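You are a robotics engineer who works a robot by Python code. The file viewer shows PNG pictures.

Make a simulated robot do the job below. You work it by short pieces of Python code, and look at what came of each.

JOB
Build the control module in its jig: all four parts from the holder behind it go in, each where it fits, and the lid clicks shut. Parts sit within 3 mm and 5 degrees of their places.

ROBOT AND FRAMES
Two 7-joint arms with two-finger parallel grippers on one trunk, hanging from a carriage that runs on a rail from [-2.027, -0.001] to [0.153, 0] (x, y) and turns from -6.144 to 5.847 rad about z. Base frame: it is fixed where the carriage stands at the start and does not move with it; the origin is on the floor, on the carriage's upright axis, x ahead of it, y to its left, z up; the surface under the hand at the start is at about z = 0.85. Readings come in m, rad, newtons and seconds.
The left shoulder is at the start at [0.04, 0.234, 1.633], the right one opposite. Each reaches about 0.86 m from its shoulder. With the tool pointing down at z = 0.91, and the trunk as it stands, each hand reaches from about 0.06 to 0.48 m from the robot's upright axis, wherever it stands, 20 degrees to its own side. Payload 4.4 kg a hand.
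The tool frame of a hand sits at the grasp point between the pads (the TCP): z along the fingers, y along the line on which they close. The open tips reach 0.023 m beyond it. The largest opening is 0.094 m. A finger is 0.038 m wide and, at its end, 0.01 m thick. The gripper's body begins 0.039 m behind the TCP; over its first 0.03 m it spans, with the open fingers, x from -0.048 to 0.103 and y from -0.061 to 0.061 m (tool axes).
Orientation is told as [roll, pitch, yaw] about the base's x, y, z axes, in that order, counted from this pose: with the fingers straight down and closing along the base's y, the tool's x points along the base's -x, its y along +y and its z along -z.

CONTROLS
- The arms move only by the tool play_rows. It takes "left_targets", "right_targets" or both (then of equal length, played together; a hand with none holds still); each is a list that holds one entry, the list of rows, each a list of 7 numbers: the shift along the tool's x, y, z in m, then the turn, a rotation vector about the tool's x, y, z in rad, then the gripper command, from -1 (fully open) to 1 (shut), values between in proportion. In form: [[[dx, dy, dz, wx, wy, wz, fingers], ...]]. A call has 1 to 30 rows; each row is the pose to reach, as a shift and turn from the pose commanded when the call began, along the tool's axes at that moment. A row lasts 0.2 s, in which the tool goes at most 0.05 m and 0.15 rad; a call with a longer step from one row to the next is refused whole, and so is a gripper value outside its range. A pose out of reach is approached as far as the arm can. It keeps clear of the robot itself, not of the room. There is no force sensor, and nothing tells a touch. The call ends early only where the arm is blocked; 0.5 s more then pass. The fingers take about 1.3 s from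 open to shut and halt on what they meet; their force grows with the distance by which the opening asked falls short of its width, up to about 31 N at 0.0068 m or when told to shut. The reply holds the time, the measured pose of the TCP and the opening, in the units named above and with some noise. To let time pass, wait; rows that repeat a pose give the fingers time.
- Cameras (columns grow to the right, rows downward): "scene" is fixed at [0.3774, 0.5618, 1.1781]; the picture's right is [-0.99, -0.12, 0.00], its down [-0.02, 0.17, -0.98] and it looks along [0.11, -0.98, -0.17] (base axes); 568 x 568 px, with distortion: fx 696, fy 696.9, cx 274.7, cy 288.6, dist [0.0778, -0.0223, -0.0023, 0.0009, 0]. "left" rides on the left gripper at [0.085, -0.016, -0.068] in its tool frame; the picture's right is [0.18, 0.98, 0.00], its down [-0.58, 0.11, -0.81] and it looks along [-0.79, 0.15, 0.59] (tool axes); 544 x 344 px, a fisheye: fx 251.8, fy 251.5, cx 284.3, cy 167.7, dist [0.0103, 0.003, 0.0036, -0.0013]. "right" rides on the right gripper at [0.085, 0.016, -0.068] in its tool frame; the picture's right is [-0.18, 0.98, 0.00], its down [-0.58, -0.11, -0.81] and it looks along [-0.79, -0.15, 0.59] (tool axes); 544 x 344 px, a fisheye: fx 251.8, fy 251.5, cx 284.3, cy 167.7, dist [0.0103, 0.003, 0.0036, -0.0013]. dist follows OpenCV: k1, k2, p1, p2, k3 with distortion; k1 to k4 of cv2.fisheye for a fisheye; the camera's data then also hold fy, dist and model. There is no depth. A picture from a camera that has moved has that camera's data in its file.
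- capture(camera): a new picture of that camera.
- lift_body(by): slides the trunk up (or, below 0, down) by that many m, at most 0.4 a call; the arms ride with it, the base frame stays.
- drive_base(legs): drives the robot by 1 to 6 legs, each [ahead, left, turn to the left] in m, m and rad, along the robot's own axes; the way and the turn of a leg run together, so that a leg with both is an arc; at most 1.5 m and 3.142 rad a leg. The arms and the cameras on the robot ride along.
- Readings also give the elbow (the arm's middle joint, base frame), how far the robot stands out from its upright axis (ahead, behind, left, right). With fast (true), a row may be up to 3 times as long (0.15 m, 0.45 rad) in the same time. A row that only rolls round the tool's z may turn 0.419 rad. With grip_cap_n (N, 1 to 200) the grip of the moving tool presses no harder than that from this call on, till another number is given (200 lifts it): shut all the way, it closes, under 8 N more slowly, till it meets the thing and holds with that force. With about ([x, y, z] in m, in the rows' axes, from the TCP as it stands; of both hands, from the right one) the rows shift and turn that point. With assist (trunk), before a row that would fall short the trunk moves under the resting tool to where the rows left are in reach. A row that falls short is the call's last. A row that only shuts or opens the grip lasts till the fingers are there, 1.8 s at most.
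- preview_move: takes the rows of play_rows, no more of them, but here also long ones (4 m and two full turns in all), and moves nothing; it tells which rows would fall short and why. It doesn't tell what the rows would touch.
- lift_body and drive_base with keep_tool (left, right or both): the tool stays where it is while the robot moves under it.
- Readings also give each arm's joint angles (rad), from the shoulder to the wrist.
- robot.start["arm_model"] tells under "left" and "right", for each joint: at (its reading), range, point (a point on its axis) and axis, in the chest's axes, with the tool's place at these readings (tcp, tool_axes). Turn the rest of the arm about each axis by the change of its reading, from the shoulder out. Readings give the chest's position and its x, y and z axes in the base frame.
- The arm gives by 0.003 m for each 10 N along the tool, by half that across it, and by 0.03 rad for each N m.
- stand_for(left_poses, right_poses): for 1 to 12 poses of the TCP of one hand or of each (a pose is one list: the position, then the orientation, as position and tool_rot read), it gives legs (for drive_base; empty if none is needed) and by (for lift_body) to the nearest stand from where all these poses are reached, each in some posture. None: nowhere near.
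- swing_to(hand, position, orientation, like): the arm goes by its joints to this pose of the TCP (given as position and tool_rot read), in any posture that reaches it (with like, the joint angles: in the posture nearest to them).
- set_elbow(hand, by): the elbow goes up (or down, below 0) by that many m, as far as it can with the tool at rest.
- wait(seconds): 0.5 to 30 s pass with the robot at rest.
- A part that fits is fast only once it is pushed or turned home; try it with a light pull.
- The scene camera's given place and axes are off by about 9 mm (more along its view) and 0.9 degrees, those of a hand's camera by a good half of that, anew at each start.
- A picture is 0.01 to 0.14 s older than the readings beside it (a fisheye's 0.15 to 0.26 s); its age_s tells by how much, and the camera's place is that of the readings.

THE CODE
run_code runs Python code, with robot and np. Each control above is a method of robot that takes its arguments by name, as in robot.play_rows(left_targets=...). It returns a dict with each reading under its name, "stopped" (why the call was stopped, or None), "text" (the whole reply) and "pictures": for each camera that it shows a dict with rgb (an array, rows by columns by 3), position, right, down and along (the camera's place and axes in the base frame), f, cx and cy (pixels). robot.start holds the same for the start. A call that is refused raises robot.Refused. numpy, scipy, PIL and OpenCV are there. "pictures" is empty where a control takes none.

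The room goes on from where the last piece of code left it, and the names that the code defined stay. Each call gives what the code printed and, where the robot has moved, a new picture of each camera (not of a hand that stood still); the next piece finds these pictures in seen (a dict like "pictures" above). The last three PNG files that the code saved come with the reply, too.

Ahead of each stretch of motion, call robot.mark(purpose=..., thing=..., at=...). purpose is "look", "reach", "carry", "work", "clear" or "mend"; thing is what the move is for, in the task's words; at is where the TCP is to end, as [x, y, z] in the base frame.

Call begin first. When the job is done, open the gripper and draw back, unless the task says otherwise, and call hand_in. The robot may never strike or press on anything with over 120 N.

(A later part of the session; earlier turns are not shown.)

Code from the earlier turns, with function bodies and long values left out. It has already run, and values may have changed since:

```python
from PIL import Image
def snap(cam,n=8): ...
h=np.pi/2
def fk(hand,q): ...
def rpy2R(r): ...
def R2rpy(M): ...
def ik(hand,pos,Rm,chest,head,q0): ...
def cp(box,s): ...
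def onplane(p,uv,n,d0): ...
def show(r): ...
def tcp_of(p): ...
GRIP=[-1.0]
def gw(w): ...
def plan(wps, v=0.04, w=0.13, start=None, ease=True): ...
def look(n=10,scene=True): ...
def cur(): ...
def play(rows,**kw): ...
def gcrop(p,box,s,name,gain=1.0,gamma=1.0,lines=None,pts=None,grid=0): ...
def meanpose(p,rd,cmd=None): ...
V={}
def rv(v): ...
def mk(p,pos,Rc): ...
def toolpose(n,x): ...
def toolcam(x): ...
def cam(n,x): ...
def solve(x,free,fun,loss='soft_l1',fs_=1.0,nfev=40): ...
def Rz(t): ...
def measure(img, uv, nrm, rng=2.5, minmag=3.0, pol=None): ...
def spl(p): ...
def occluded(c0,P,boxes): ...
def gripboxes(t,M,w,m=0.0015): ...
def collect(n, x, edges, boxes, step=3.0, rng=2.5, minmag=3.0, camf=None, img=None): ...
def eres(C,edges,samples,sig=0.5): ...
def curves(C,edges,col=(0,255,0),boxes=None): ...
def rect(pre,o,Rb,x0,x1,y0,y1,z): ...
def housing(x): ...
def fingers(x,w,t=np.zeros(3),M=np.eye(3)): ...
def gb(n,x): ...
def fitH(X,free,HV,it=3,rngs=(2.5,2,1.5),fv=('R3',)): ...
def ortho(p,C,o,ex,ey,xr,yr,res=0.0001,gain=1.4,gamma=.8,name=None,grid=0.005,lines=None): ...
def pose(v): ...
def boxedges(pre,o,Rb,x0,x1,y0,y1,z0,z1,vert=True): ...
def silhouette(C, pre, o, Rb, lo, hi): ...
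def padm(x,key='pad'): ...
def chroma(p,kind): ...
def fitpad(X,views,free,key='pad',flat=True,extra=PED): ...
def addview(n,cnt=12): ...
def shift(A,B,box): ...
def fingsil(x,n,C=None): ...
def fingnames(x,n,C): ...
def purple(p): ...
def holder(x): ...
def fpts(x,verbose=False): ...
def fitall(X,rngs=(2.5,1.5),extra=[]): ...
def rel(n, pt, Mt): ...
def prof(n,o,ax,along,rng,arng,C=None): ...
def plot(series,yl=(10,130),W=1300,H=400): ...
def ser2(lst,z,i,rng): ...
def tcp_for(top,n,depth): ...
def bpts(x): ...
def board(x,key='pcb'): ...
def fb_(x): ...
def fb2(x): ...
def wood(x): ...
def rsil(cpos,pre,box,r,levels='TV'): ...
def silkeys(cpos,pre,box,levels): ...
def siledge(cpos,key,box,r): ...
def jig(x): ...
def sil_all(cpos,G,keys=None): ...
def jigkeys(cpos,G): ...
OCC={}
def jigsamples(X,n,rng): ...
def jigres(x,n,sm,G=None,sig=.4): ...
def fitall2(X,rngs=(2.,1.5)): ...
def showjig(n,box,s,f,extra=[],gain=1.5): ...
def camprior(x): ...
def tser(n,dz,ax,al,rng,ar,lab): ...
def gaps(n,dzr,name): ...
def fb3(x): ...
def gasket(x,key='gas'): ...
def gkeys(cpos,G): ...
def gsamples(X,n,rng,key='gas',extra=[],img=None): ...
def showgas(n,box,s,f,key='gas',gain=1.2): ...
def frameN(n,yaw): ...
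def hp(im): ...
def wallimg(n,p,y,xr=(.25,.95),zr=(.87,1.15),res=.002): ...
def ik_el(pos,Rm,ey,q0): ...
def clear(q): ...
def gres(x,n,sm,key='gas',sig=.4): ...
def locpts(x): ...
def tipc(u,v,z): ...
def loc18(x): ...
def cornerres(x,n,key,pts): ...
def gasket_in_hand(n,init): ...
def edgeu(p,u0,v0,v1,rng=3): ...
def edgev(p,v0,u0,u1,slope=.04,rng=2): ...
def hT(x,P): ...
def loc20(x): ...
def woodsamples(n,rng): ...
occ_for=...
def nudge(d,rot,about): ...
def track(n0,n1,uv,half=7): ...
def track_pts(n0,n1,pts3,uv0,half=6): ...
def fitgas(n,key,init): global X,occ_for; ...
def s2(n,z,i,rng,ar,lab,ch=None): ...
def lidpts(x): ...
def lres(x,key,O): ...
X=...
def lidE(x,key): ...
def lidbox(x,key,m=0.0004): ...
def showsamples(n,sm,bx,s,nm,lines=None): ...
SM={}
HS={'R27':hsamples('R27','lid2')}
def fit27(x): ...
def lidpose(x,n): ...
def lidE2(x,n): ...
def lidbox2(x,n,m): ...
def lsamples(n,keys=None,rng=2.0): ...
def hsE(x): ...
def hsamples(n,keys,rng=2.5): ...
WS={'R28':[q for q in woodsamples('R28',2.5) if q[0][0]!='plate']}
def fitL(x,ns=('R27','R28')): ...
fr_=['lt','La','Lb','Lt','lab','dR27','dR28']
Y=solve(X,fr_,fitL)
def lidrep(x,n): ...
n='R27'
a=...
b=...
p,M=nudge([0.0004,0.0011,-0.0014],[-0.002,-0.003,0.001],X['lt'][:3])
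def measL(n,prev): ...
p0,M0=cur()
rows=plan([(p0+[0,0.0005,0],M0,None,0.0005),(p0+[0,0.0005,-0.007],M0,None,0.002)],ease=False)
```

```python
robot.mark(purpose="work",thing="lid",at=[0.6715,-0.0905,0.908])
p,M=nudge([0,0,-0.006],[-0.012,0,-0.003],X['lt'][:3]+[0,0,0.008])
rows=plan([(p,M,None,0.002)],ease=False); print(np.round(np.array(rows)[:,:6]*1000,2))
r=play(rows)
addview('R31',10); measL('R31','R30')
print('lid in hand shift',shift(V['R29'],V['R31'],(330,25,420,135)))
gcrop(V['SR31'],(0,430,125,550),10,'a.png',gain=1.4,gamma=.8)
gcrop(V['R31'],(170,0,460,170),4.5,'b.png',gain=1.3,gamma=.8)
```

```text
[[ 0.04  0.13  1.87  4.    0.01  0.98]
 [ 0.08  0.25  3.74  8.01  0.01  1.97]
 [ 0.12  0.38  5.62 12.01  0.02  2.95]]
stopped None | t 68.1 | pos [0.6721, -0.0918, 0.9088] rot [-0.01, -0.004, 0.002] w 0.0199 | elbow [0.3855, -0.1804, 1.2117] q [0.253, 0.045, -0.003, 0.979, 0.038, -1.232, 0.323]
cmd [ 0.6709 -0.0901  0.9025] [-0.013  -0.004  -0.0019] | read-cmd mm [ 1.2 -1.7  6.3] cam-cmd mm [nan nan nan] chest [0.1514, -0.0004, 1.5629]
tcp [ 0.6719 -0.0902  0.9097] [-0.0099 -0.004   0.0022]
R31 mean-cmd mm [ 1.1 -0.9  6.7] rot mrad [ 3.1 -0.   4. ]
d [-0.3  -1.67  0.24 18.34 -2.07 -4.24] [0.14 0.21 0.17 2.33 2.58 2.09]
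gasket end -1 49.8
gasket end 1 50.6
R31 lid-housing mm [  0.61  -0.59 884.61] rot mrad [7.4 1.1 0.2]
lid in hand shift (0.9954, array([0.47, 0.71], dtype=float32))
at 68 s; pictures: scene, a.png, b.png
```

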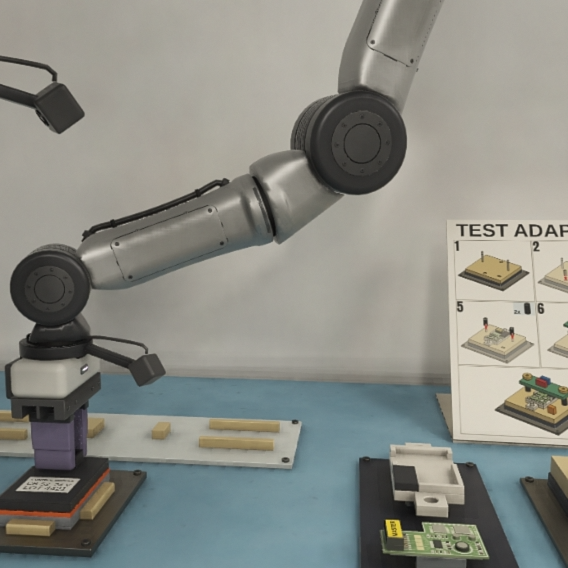

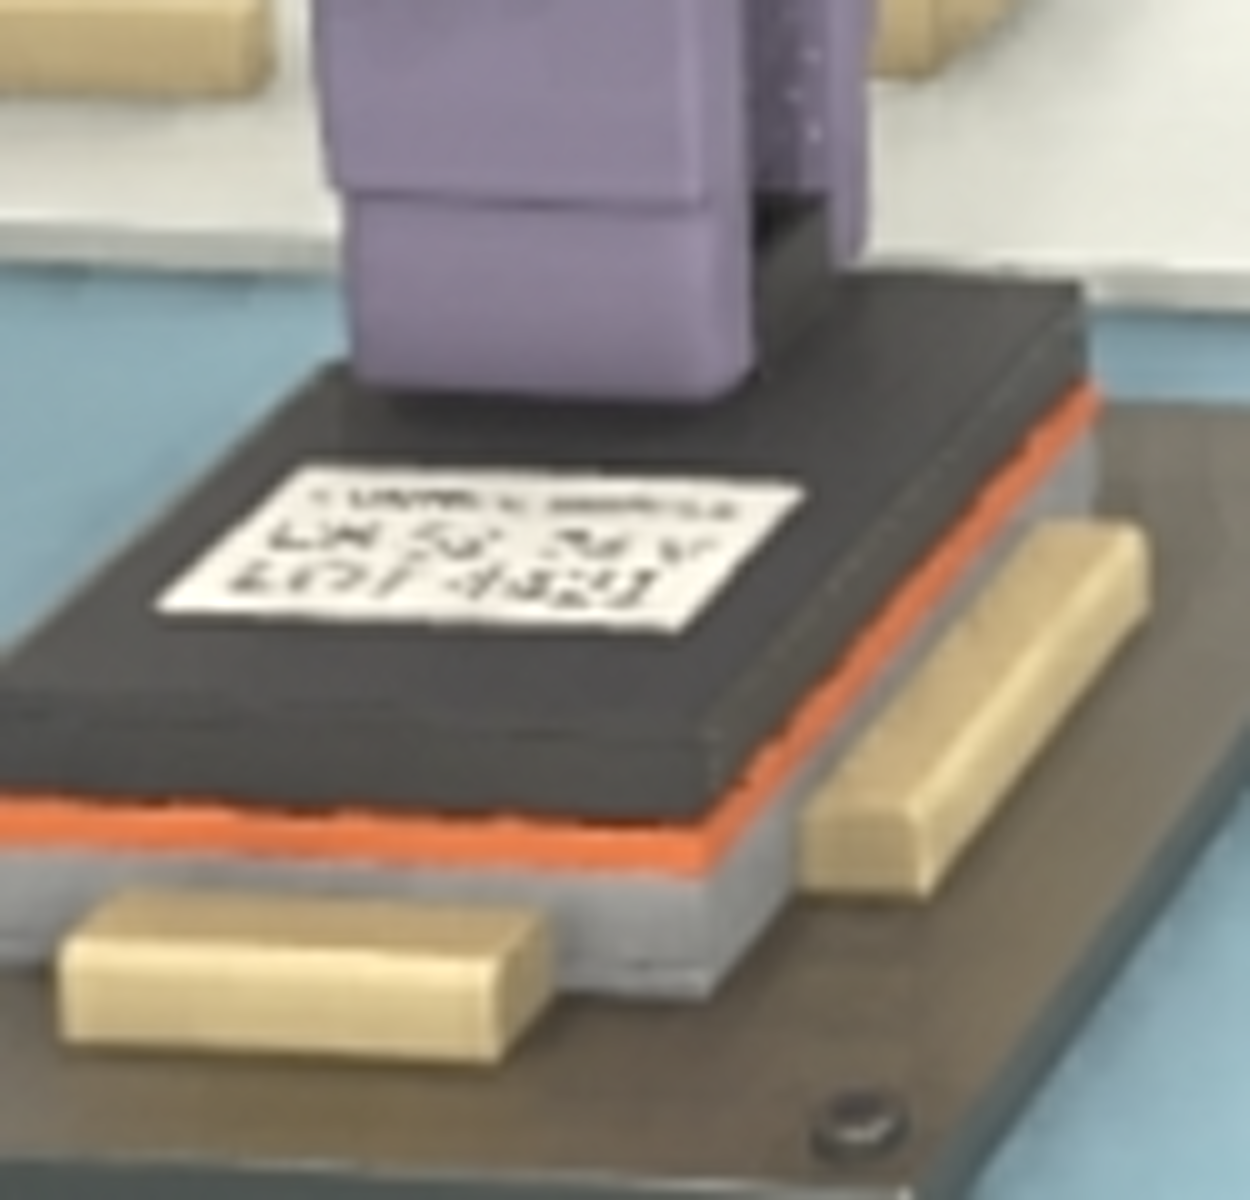

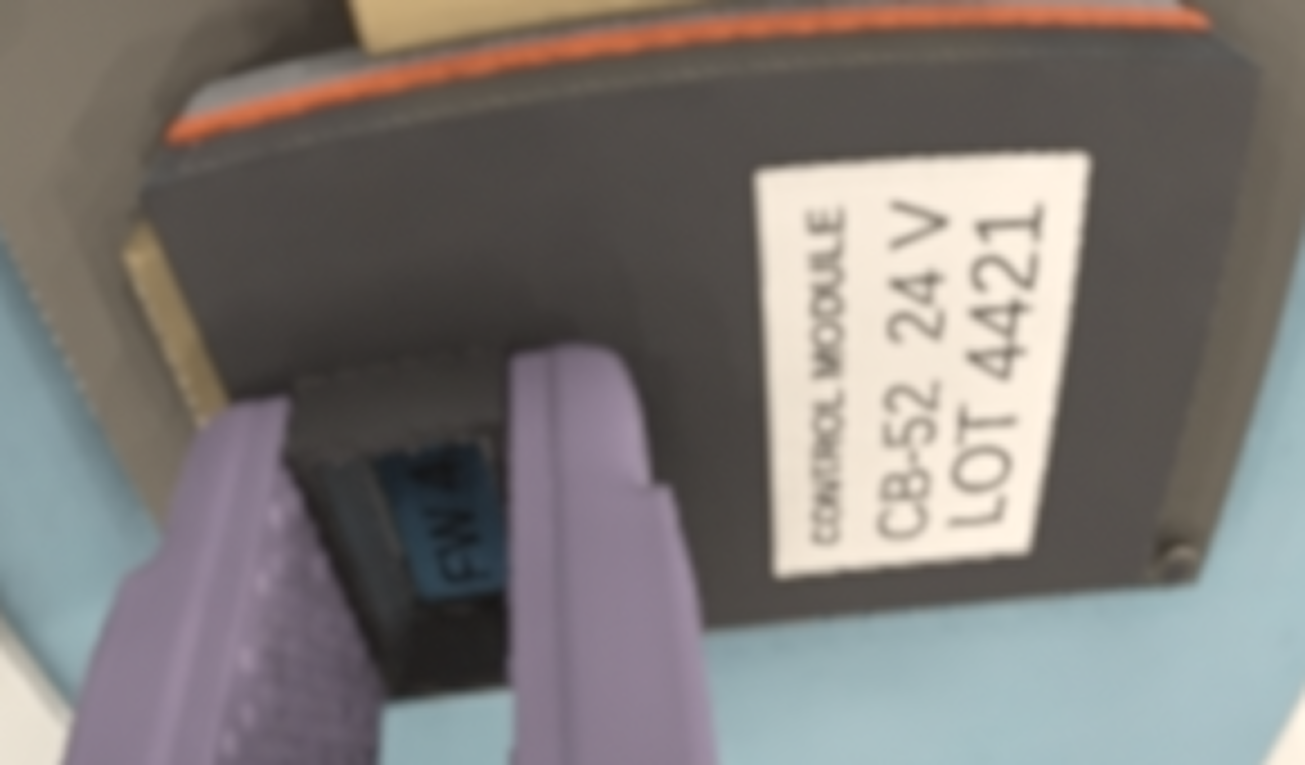

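```python
p,M=nudge([0,0,-0.006],[0,0,0],X['lt'][:3]+[0,0,0.008])
rows=plan([(p,M,None,0.002)],ease=False)
r=play(rows)
addview('R32',10)
def lidfree(n,init,key):
    # lid pose from the scene + hand picture, without the rigid-grip assumption
    m=n[1:] if n[0]=='S' else n
    X[key]=np.array(init,float)
    for it in range(2):
        E=lidE(X,key); S_={}
        for v,keys in[(m,['mm_pm','pm_pp','mp_mm','l1_l2','l2_l3','l3_l4','l4_l1']),('S'+m,['mm_pm','mp_mm','mp_bmp','l1_l2','l2_l3','l3_l4','l4_l1'])]:
            S_[v]=collect(v,X,{k:E[k] for k in keys},occ_for(v,X),step=2.,rng=2.5,minmag=3.)
        HS[m]=hsamples(m,['plate-y','plate+y','sb-x'],2.5)
        f=lambda x:np.concatenate([eres(cam(v,x),lidE(x,key),S_[v],.3) for v in S_]+[eres(cam(m,x),hsE(x),HS[m],.4),(x['d'+m]-[0,-.0018,-.0003,.006,0,-.001])/[.001,.001,.001,.003,.003,.003]])
        Y=solve(X,[key,'d'+m],f); X[key]=Y[key]; X['d'+m]=Y['d'+m]
    print(m,'lid',((X[key]-[0.6628,-0.0598,0,0,0,h-0.004])*1000).round(2),Y['_sd'][key].round(2),'d',(X['d'+m]*1000).round(1))
for n,z in[('R30',.886),('R31',.8848),('R32',.884)]: lidfree(n,[0.663,-0.0598,z,0,0,h],'L'+n)
lab_box=(14,474,84,497)
print('label shift in scene vs R30',shift(V['SR30'],V['SR31'],lab_box),shift(V['SR30'],V['SR32'],lab_box))
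print('lid in hand shift',shift(V['R29'],V['R32'],(330,25,420,135)))
gcrop(V['SR32'],(0,430,125,550),10,'a.png',gain=1.4,gamma=.8)
gcrop(V['R32'],(170,0,460,170),4.5,'b.png',gain=1.3,gamma=.8)
```

```text
stopped None | t 69.1 | pos [0.6735, -0.0903, 0.9089] rot [-0.01, -0.002, 0.004] w 0.0207 | elbow [0.3909, -0.1801, 1.2095] q [0.258, 0.045, -0.003, 0.967, 0.038, -1.227, 0.321]
cmd [ 0.6709 -0.0901  0.8965] [-0.013  -0.004  -0.0019] | read-cmd mm [ 2.6 -0.2 12.4] cam-cmd mm [nan nan nan] chest [0.1512, -0.0007, 1.5632]
tcp [ 0.6723 -0.0899  0.9085] [-0.0089 -0.0006  0.0031]
R32 mean-cmd mm [ 2.  -0.  12.2] rot mrad [3.5 2.7 5.5]
R30 lid [  0.06   0.29 886.12   6.99   4.31   7.39] [0.11 0.18 0.1  2.27 2.52 2.72] d [-0.3 -1.9 -0.5  5.4  0.  -3. ]
R31 lid [  0.2    0.23 885.1    8.37  -1.74   4.55] [0.12 0.19 0.11 2.45 2.71 2.82] d [-0.7 -0.6  0.6  6.8  0.2 -2.6]
R32 lid [  0.67  -0.02 884.95  10.09   0.71   1.75] [0.13 0.18 0.11 2.47 2.65 3.33] d [-1.  -1.8  0.   5.5 -0.2 -9.2]
label shift in scene vs R30 (0.9903, array([-0.04,  0.94], dtype=float32)) (0.9905, array([-0.62,  0.94], dtype=float32))
lid in hand shift (0.9889, array([1.4, 1.6], dtype=float32))
at 69 s; pictures: scene, a.png, b.png
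```

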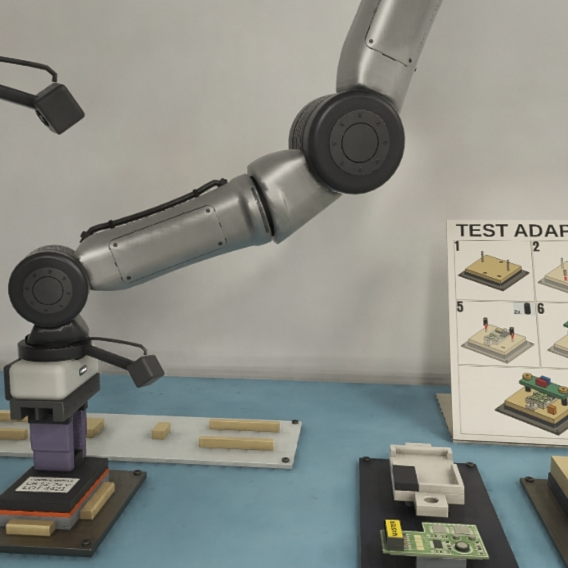

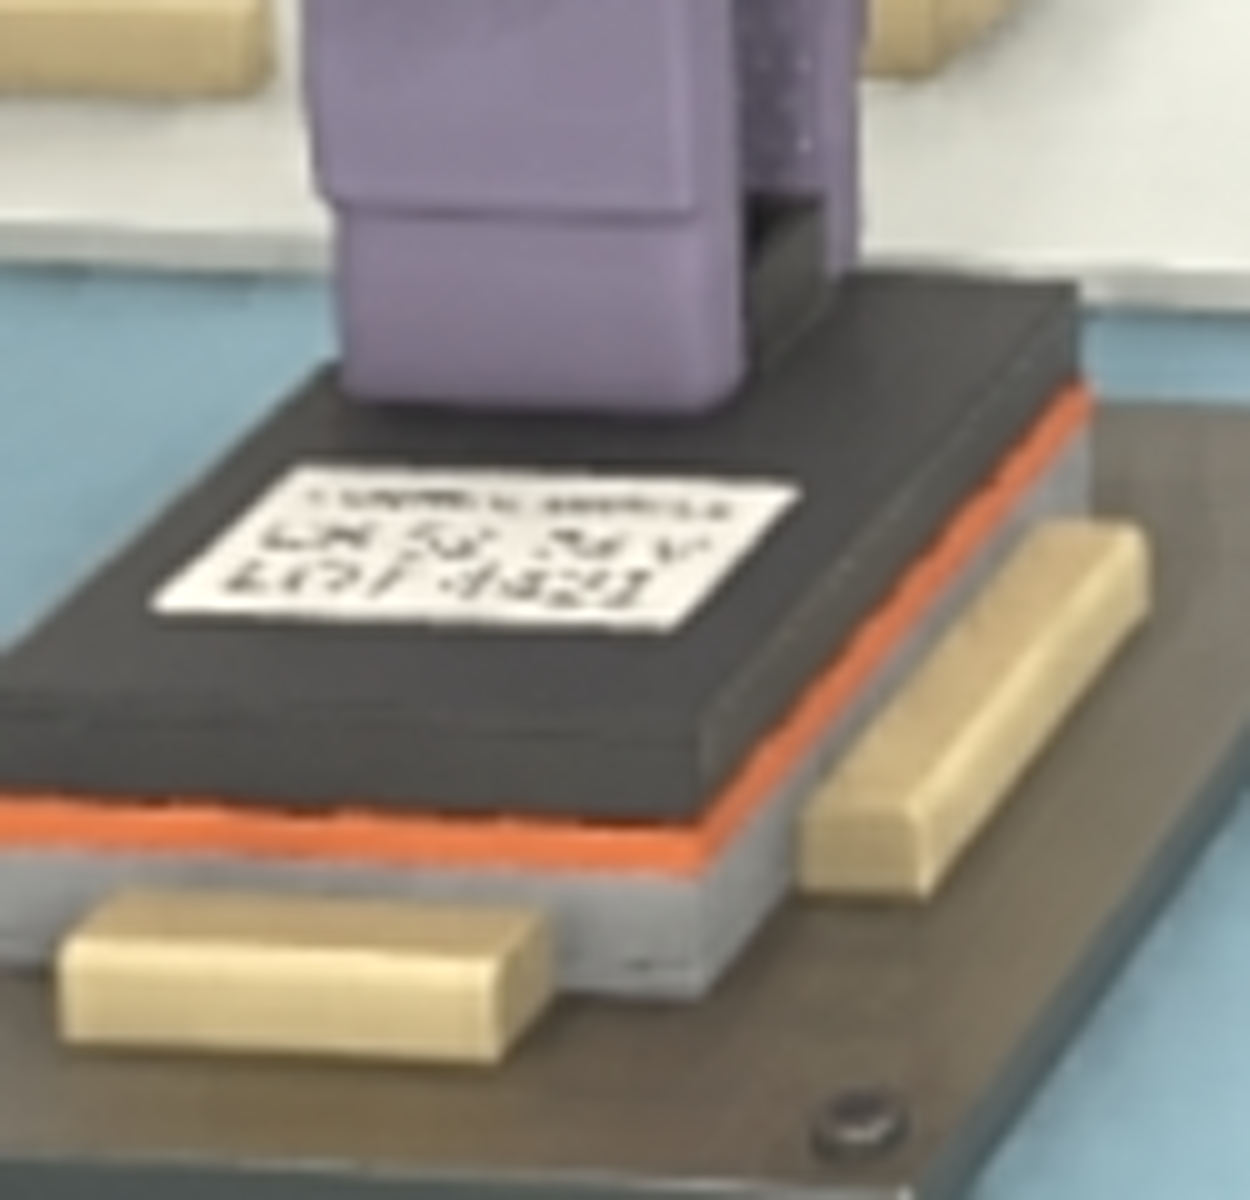

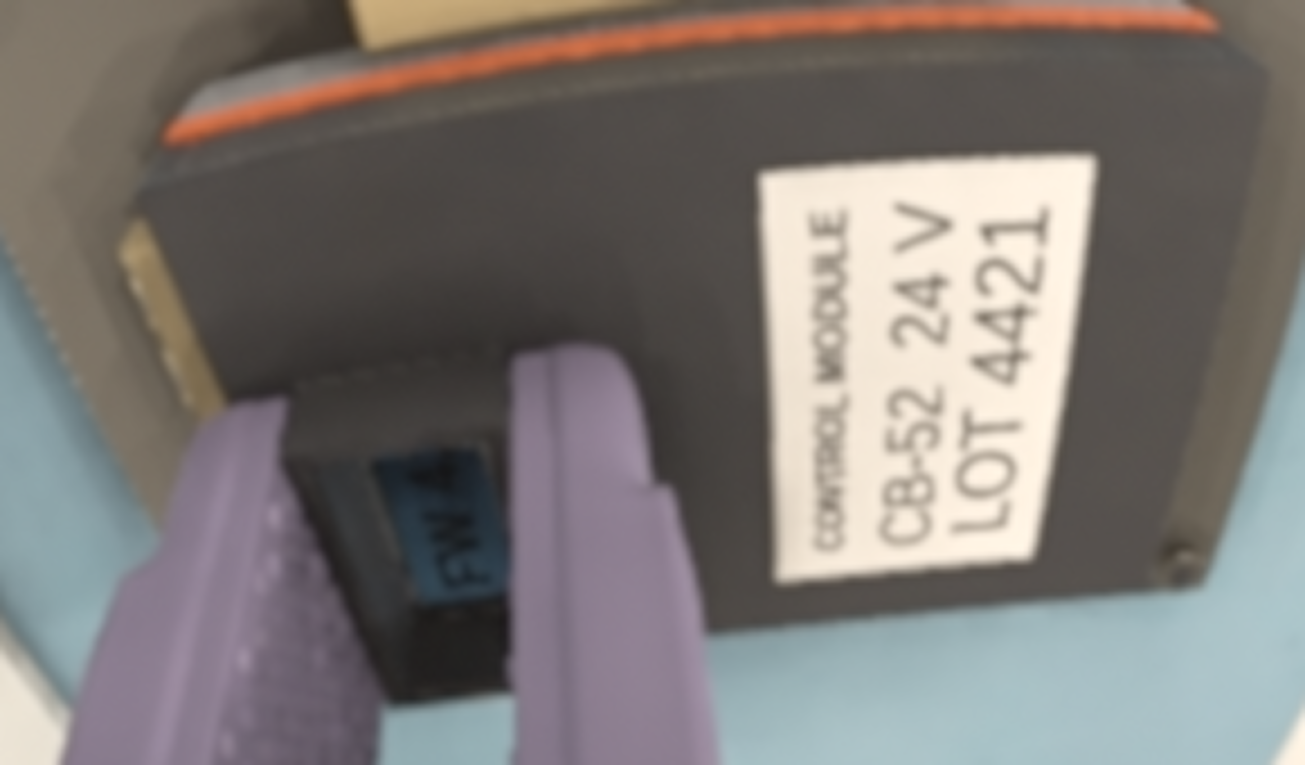

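```python
def seam(n,dx=0.0,dy=0.0,name=None):
    o=np.array([0.6628+dx,-0.0598+dy,0]); Rb=Rz(-0.004); C=cam(n,X); out=[]
    a=ortho(V[n],C,o+Rb@[-.034,0,0],Rb@[0,-1,0],(0,0,1),(-0.052,0.052),(0.864,0.888),res=0.00008,gain=1.6,grid=0.005)
    for y in(-.044,-.03,-.015,0,.015,.03,.044):
        s,pr=prof(n,o+Rb@[-.034,y,0],(0,0,1),Rb@[0,1,0],(0.866,0.879),(-.004,.004),C=C); ch=pr[:,0]-pr[:,2]; g=np.gradient(ch); yl=pr@[.299,.587,.114]
        out.append((y*1000,s[np.argmax(g)],s[np.argmin(g)],s[np.argmin(np.gradient(yl))]))
    print(n,'-x face: y, chroma bottom, chroma top, luma top'); print(np.round(out,2).T)
    if n[0]=='S':
        out=[]
        for x in(-.028,-.014,0,.014,.025):
            s,pr=prof(n,o+Rb@[x,.05,0],(0,0,1),Rb@[1,0,0],(0.867,0.879),(-.006,.006),C=C); ch=pr[:,0]-pr[:,2]; g=np.gradient(ch); yl=pr@[.299,.587,.114]
            out.append((x*1000,s[np.argmax(g)],s[np.argmin(g)],s[np.argmin(np.gradient(yl))]))
        print(n,'+y face'); print(np.round(out,2).T)
    return a
ims=[seam('SR29'),seam('SR30'),seam('SR31'),seam('SR32',0.0006)]
Image.fromarray(np.vstack(ims)).save('a.png')
```

```text
SR29 -x face: y, chroma bottom, chroma top, luma top
[[-44.  -30.  -15.    0.   15.   30.   44. ]
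 [869.8 870.1 870.3 870.2 870.2 870.5 870.4]
 [876.1 877.2 877.3 877.3 877.5 878.1 878. ]
 [873.8 874.1 874.4 874.4 874.3 874.3 874.4]]
SR29 +y face
[[-28.  -14.    0.   14.   25. ]
 [870.4 870.3 870.3 870.4 870.4]
 [875.3 875.3 875.4 875.3 875.6]
 [874.3 874.5 874.3 874.4 874.6]]
SR30 -x face: y, chroma bottom, chroma top, luma top
[[-44.  -30.  -15.    0.   15.   30.   44. ]
 [869.8 870.1 870.3 870.3 870.1 870.2 870. ]
 [875.  876.  875.7 876.1 876.  875.4 875.3]
 [873.9 874.2 874.5 876.5 866.  874.2 874.1]]
SR30 +y face
[[-28.  -14.    0.   14.   25. ]
 [870.2 870.  870.  870.2 870. ]
 [874.6 874.7 874.7 874.7 874.6]
 [874.2 874.3 874.  874.2 874.2]]
SR31 -x face: y, chroma bottom, chroma top, luma top
[[-44.  -30.  -15.    0.   15.   30.   44. ]
 [869.8 870.3 870.4 870.5 870.4 870.4 870.4]
 [874.7 875.4 875.4 875.4 875.3 875.2 875.1]
 [874.3 875.  875.  875.2 875.  874.7 874.7]]
SR31 +y face
[[-28.  -14.    0.   14.   25. ]
 [870.2 870.1 870.  870.2 870. ]
 [874.5 874.5 874.3 874.5 874.4]
 [874.2 874.3 873.9 874.2 874.2]]
SR32 -x face: y, chroma bottom, chroma top, luma top
[[-44.  -30.  -15.    0.   15.   30.   44. ]
 [869.9 870.2 870.3 870.3 870.2 870.3 870.3]
 [874.7 875.2 875.4 875.4 875.2 875.  875.1]
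 [874.4 874.8 875.1 875.2 874.6 874.7 874.7]]
SR32 +y face
[[-28.  -14.    0.   14.   25. ]
 [870.2 870.  870.  870.2 870. ]
 [874.5 874.4 874.3 874.5 874.4]
 [874.2 874.3 873.9 874.2 874.2]]
at 69 s; pictures: a.png
```

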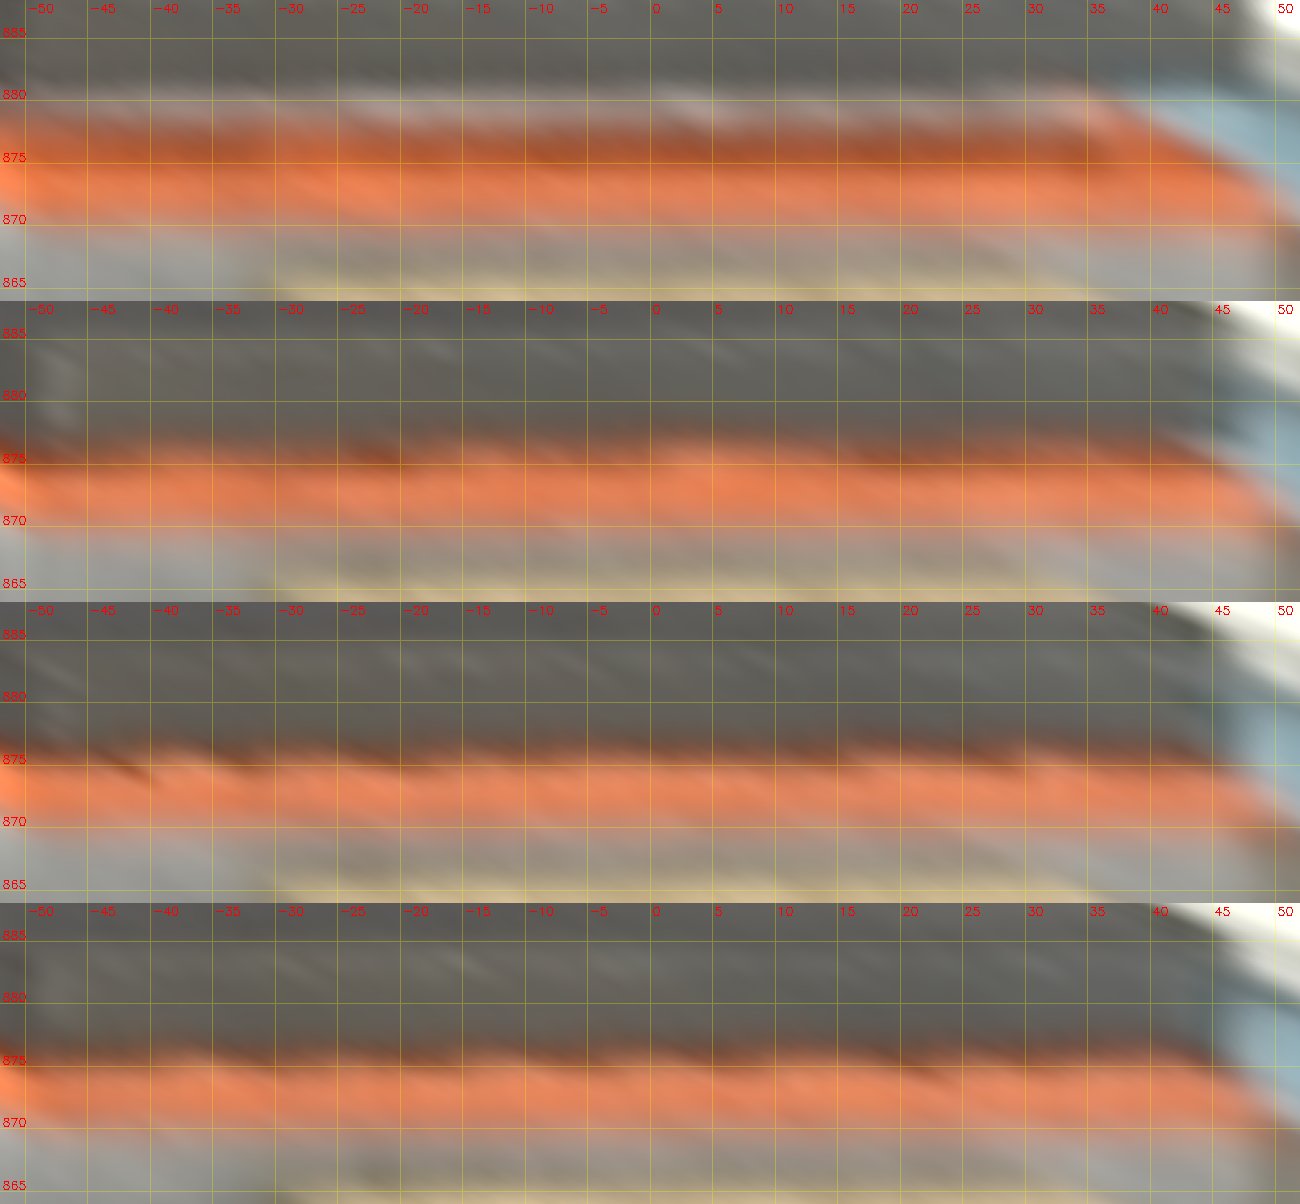

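```python
robot.mark(purpose="work",thing="lid",at=[0.6712,-0.0903,0.912])
M=rpy2R([-0.004,-0.003,0.0])
rows=plan([((0.6711,-0.0903,0.908),M,None,0.005),((0.6711,-0.0903,0.912),M,None,0.002)],ease=False); print(np.round(np.array(rows)[:,:6]*1000,2))
r=play(rows)
addview('R33',10)
lidfree('R33',[0.663,-0.0598,0.888,0,0,h],'LR33')
print('label shift in scene vs R32',shift(V['SR32'],V['SR33'],lab_box))
print('lid in hand shift',shift(V['R29'],V['R33'],(330,25,420,135)))
gcrop(V['SR33'],(0,430,125,550),10,'a.png',gain=1.4,gamma=.8)
gcrop(V['R33'],(170,0,460,170),4.5,'b.png',gain=1.3,gamma=.8)
```

```text
[[ -0.11  -0.13  -4.29  -3.37   0.37  -0.73]
 [ -0.21  -0.26  -8.58  -6.75   0.74  -1.47]
 [ -0.28  -0.35 -12.01  -9.01   0.99  -1.96]
 [ -0.29  -0.37 -13.73  -9.01   0.99  -1.96]
 [ -0.3   -0.39 -15.45  -9.01   0.99  -1.96]]
stopped None | t 70.3 | pos [0.6724, -0.0908, 0.9126] rot [-0.01, -0.004, 0.004] w 0.0199 | elbow [0.3883, -0.1827, 1.2068] q [0.248, 0.047, -0.003, 0.997, 0.038, -1.244, 0.321]
cmd [ 0.6711 -0.0903  0.912 ] [-0.004 -0.003 -0.   ] | read-cmd mm [ 1.3 -0.5  0.6] cam-cmd mm [nan nan nan] chest [0.1509, -0.0002, 1.563]
tcp [ 0.6719 -0.0894  0.9134] [-0.0084 -0.0042  0.0031]
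R33 mean-cmd mm [1.1 0.2 1. ] rot mrad [-5.2 -1.1  3.5]
R33 lid [  0.24  -0.25 888.19   8.43  -2.33   4.82] [0.13 0.19 0.1  2.26 2.67 2.74] d [-0.1 -1.9 -1.5  7.4 -2.3  1.1]
label shift in scene vs R32 (0.9785, array([ 0.71, -3.35], dtype=float32))
lid in hand shift (0.9878, array([1.45, 1.66], dtype=float32))
at 70 s; pictures: scene, right, a.png, b.png
```

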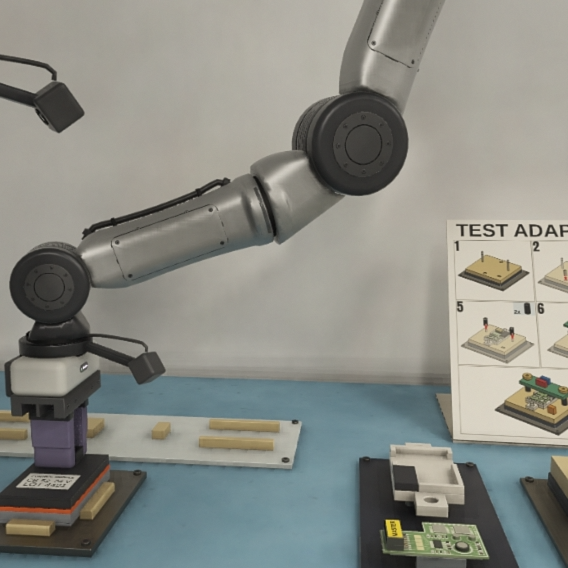

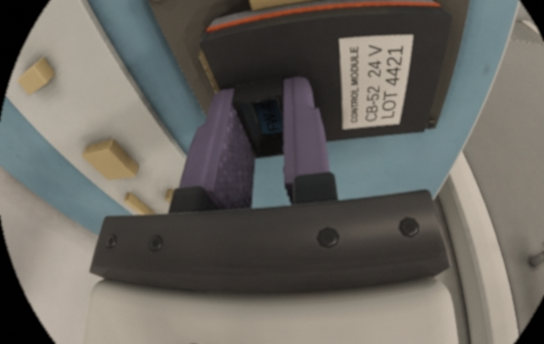

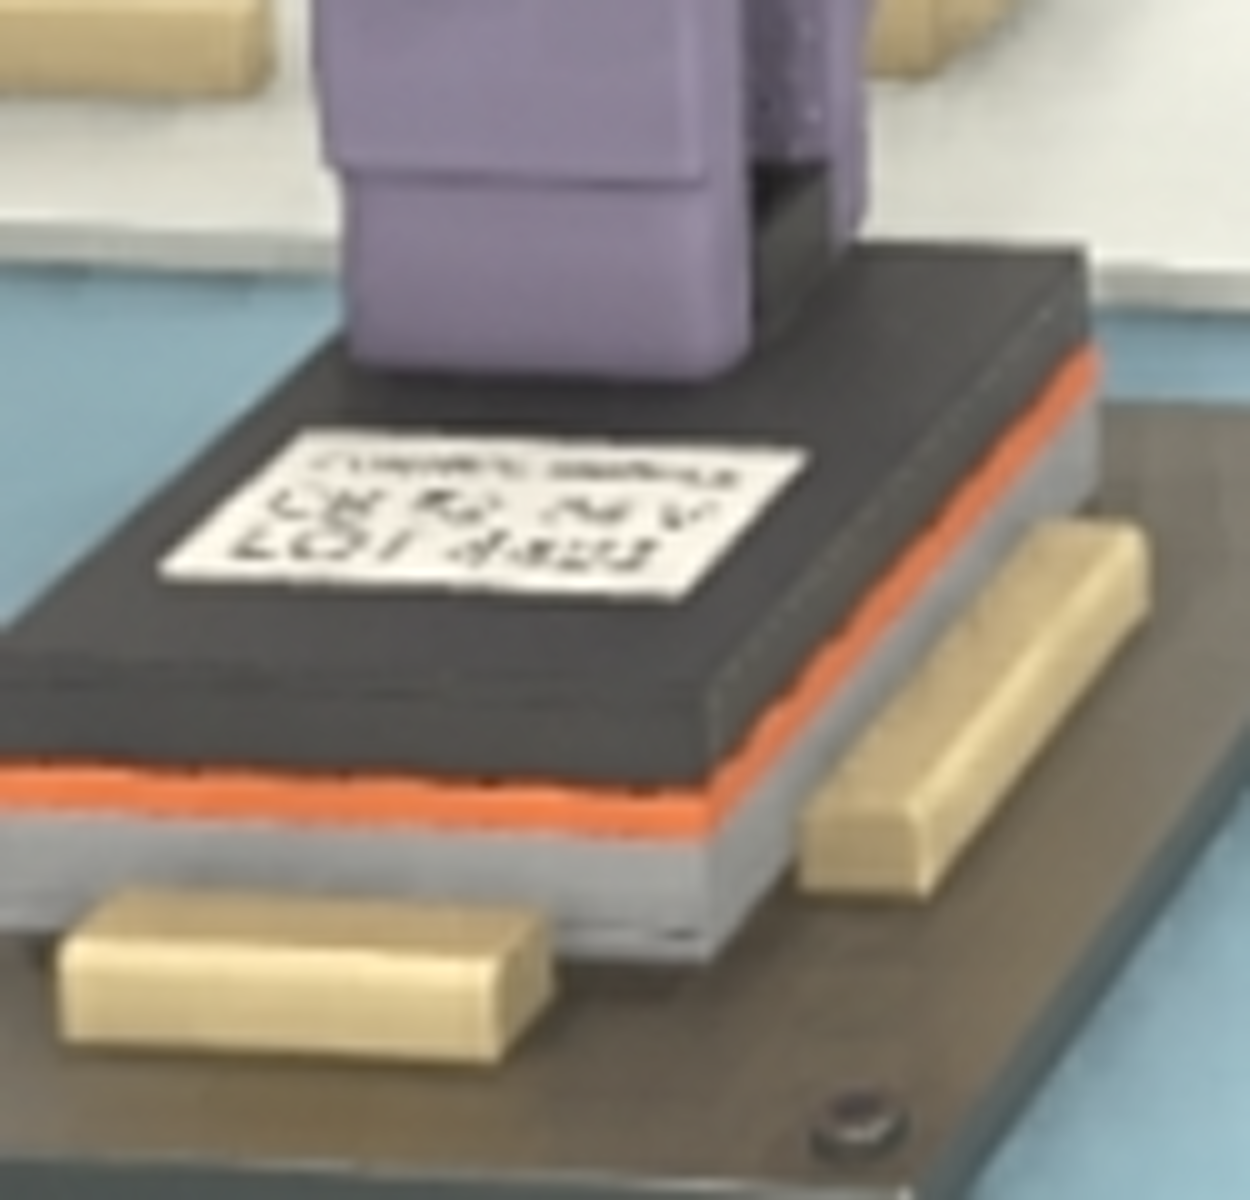

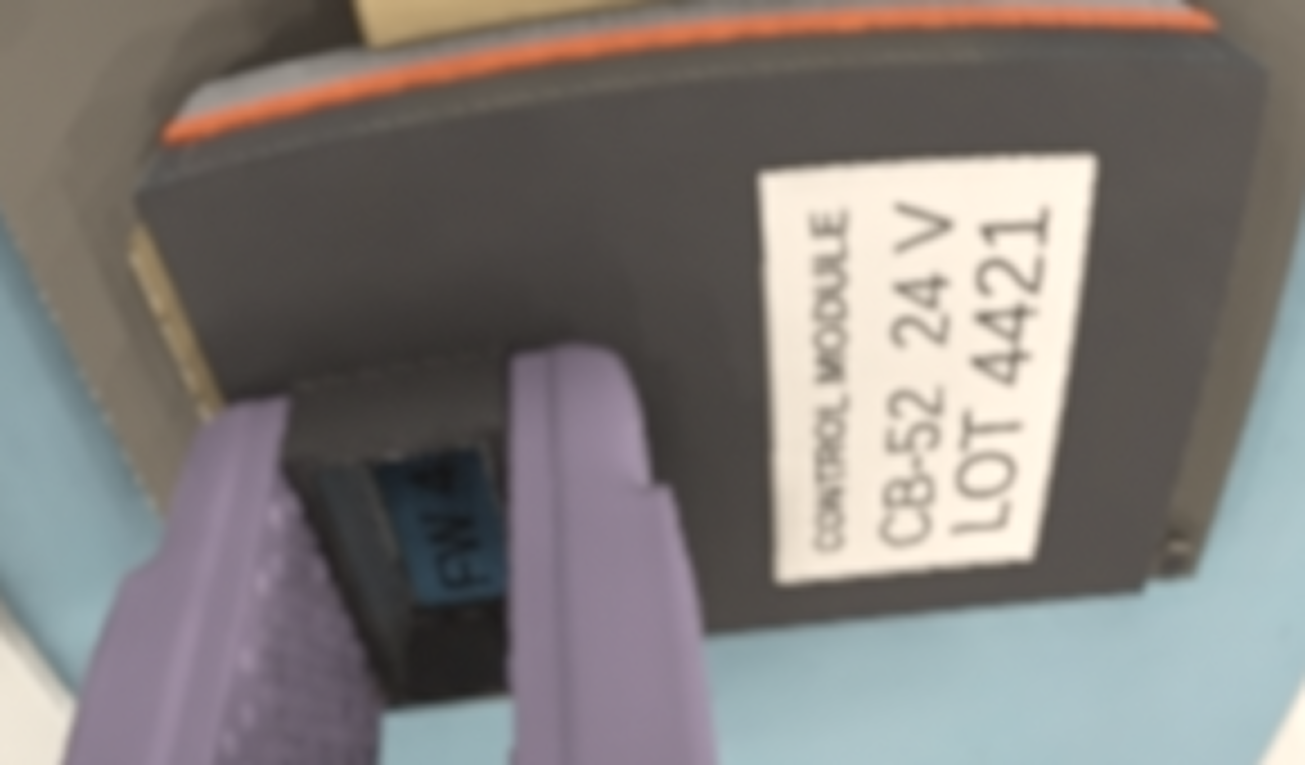

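```python
robot.mark(purpose="carry",thing="control module",at=[0.6711,-0.0903,0.908])
p0,M0=cur()
r=play(plan([(p0+[0,0,-0.0042],M0,None,0.0021)],ease=False))
addview('R34',8)
print('label shift in scene vs R32',shift(V['SR32'],V['SR34'],lab_box), 'front face vs R31',shift(V['SR31'],V['SR34'],(56,508,78,534)))
gcrop(V['SR34'],(0,430,125,550),10,'a.png',gain=1.4,gamma=.8)
```

```text
stopped None | t 71.0 | pos [0.6713, -0.0918, 0.9091] rot [-0.008, -0.004, 0.004] w 0.0199 | elbow [0.3877, -0.1818, 1.206] q [0.255, 0.047, -0.003, 0.976, 0.04, -1.229, 0.319]
cmd [ 0.6711 -0.0903  0.9078] [-0.004 -0.003 -0.   ] | read-cmd mm [ 0.2 -1.5  1.3] cam-cmd mm [nan nan nan] chest [0.1509, -0.0003, 1.5631]
tcp [ 0.6721 -0.0907  0.9083] [-0.0069 -0.0022  0.0034]
R34 mean-cmd mm [ 0.6 -0.9  0.9] rot mrad [-3.5 -0.1  3.7]
label shift in scene vs R32 (0.975, array([ 0.77, -0.29], dtype=float32)) front face vs R31 (0.9491, array([ 0.34, -0.46], dtype=float32))
at 71 s; pictures: scene, right, a.png
```

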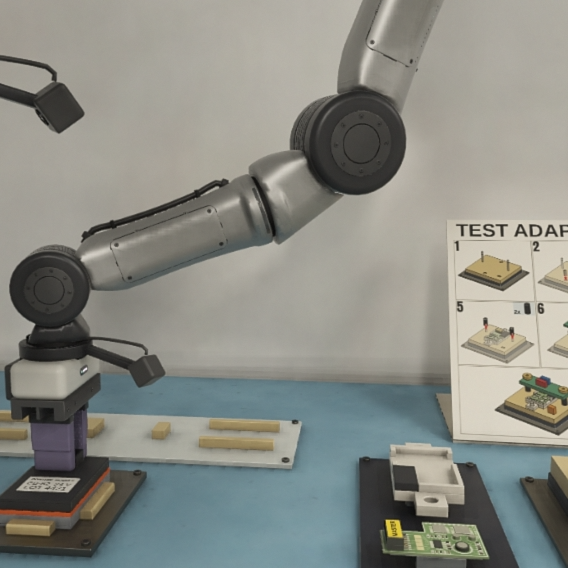

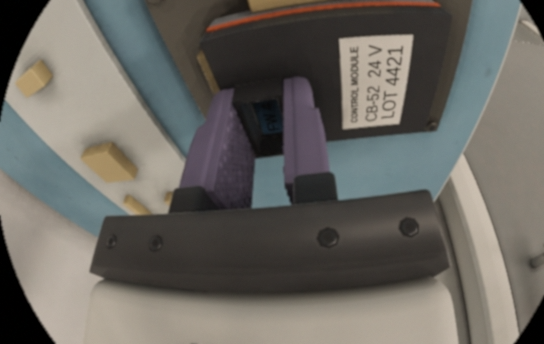

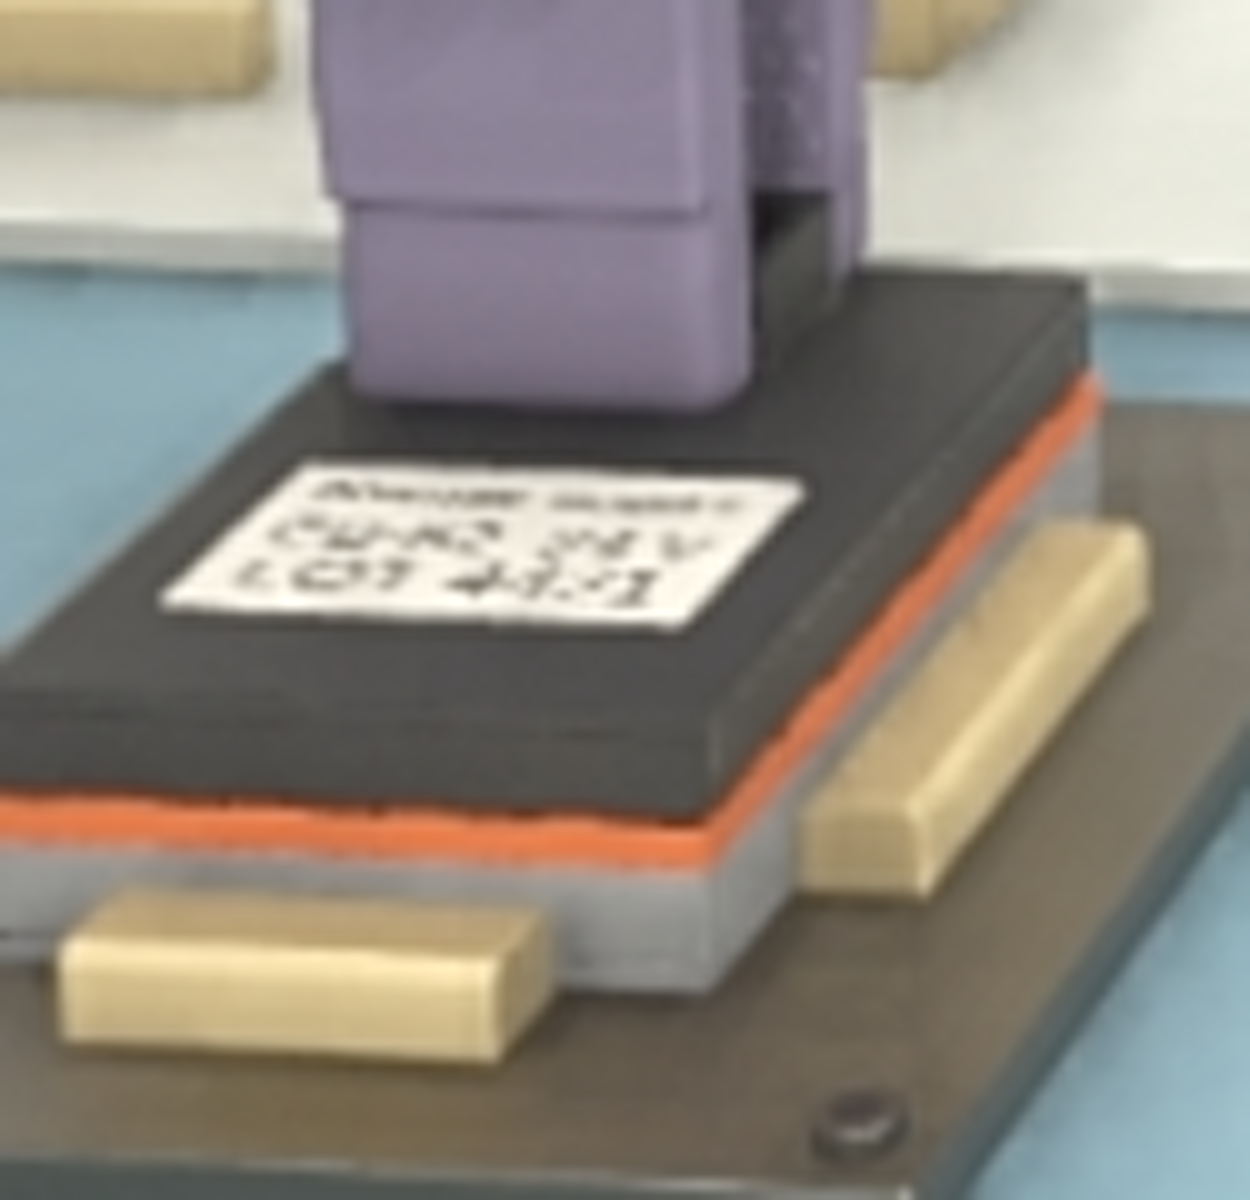

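```python
robot.mark(purpose="clear",thing="lid",at=[0.61,-0.09,1.03])
p0,M0=cur()
rows=[[0,0,0,0,0,0,float(gw(0.036))]]
GRIP[0]=rows[0][6]
rows+=plan([(p0+[0,0,0.03],M0,gw(0.05),0.015),((0.61,-0.09,1.03),M0,-1.0,0.03)])
print(np.round(rows,3))
r=play(rows)
addview('R35',10)
gcrop(V['SR35'],(0,430,125,550),10,'a.png',gain=1.4,gamma=.8)
gcrop(V['R35'],(190,0,420,170),5.5,'b.png',gain=1.3,gamma=.8)
```

```text
[[ 0.     0.     0.     0.     0.     0.     0.234]
 [-0.    -0.    -0.007 -0.     0.     0.     0.163]
 [-0.    -0.    -0.021 -0.     0.     0.     0.022]
 [ 0.006 -0.    -0.039 -0.     0.     0.    -0.158]
 [ 0.022 -0.    -0.063 -0.     0.     0.    -0.398]
 [ 0.037 -0.    -0.087 -0.     0.     0.    -0.639]
 [ 0.053 -0.    -0.111 -0.     0.     0.    -0.88 ]
 [ 0.061 -0.    -0.122 -0.     0.     0.    -1.   ]]
stopped None | t 73.5 | pos [0.6111, -0.0904, 1.0305] rot [-0.008, -0.002, 0.001] w 0.0941 | elbow [0.3048, -0.2049, 1.1905] q [0.012, 0.026, -0.014, 1.665, 0.021, -1.677, 0.36]
cmd [ 0.61 -0.09  1.03] [-0.004 -0.003 -0.   ] | read-cmd mm [ 1.1 -0.4  0.5] cam-cmd mm [nan nan nan] chest [0.1506, -0.0001, 1.5619]
tcp [ 0.6106 -0.0902  1.0309] [-0.0056 -0.0021 -0.0014]
R35 mean-cmd mm [ 0.9 -0.3  0.7] rot mrad [-2.8  0.9 -0.2]
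at 74 s; pictures: scene, right, a.png, b.png
```

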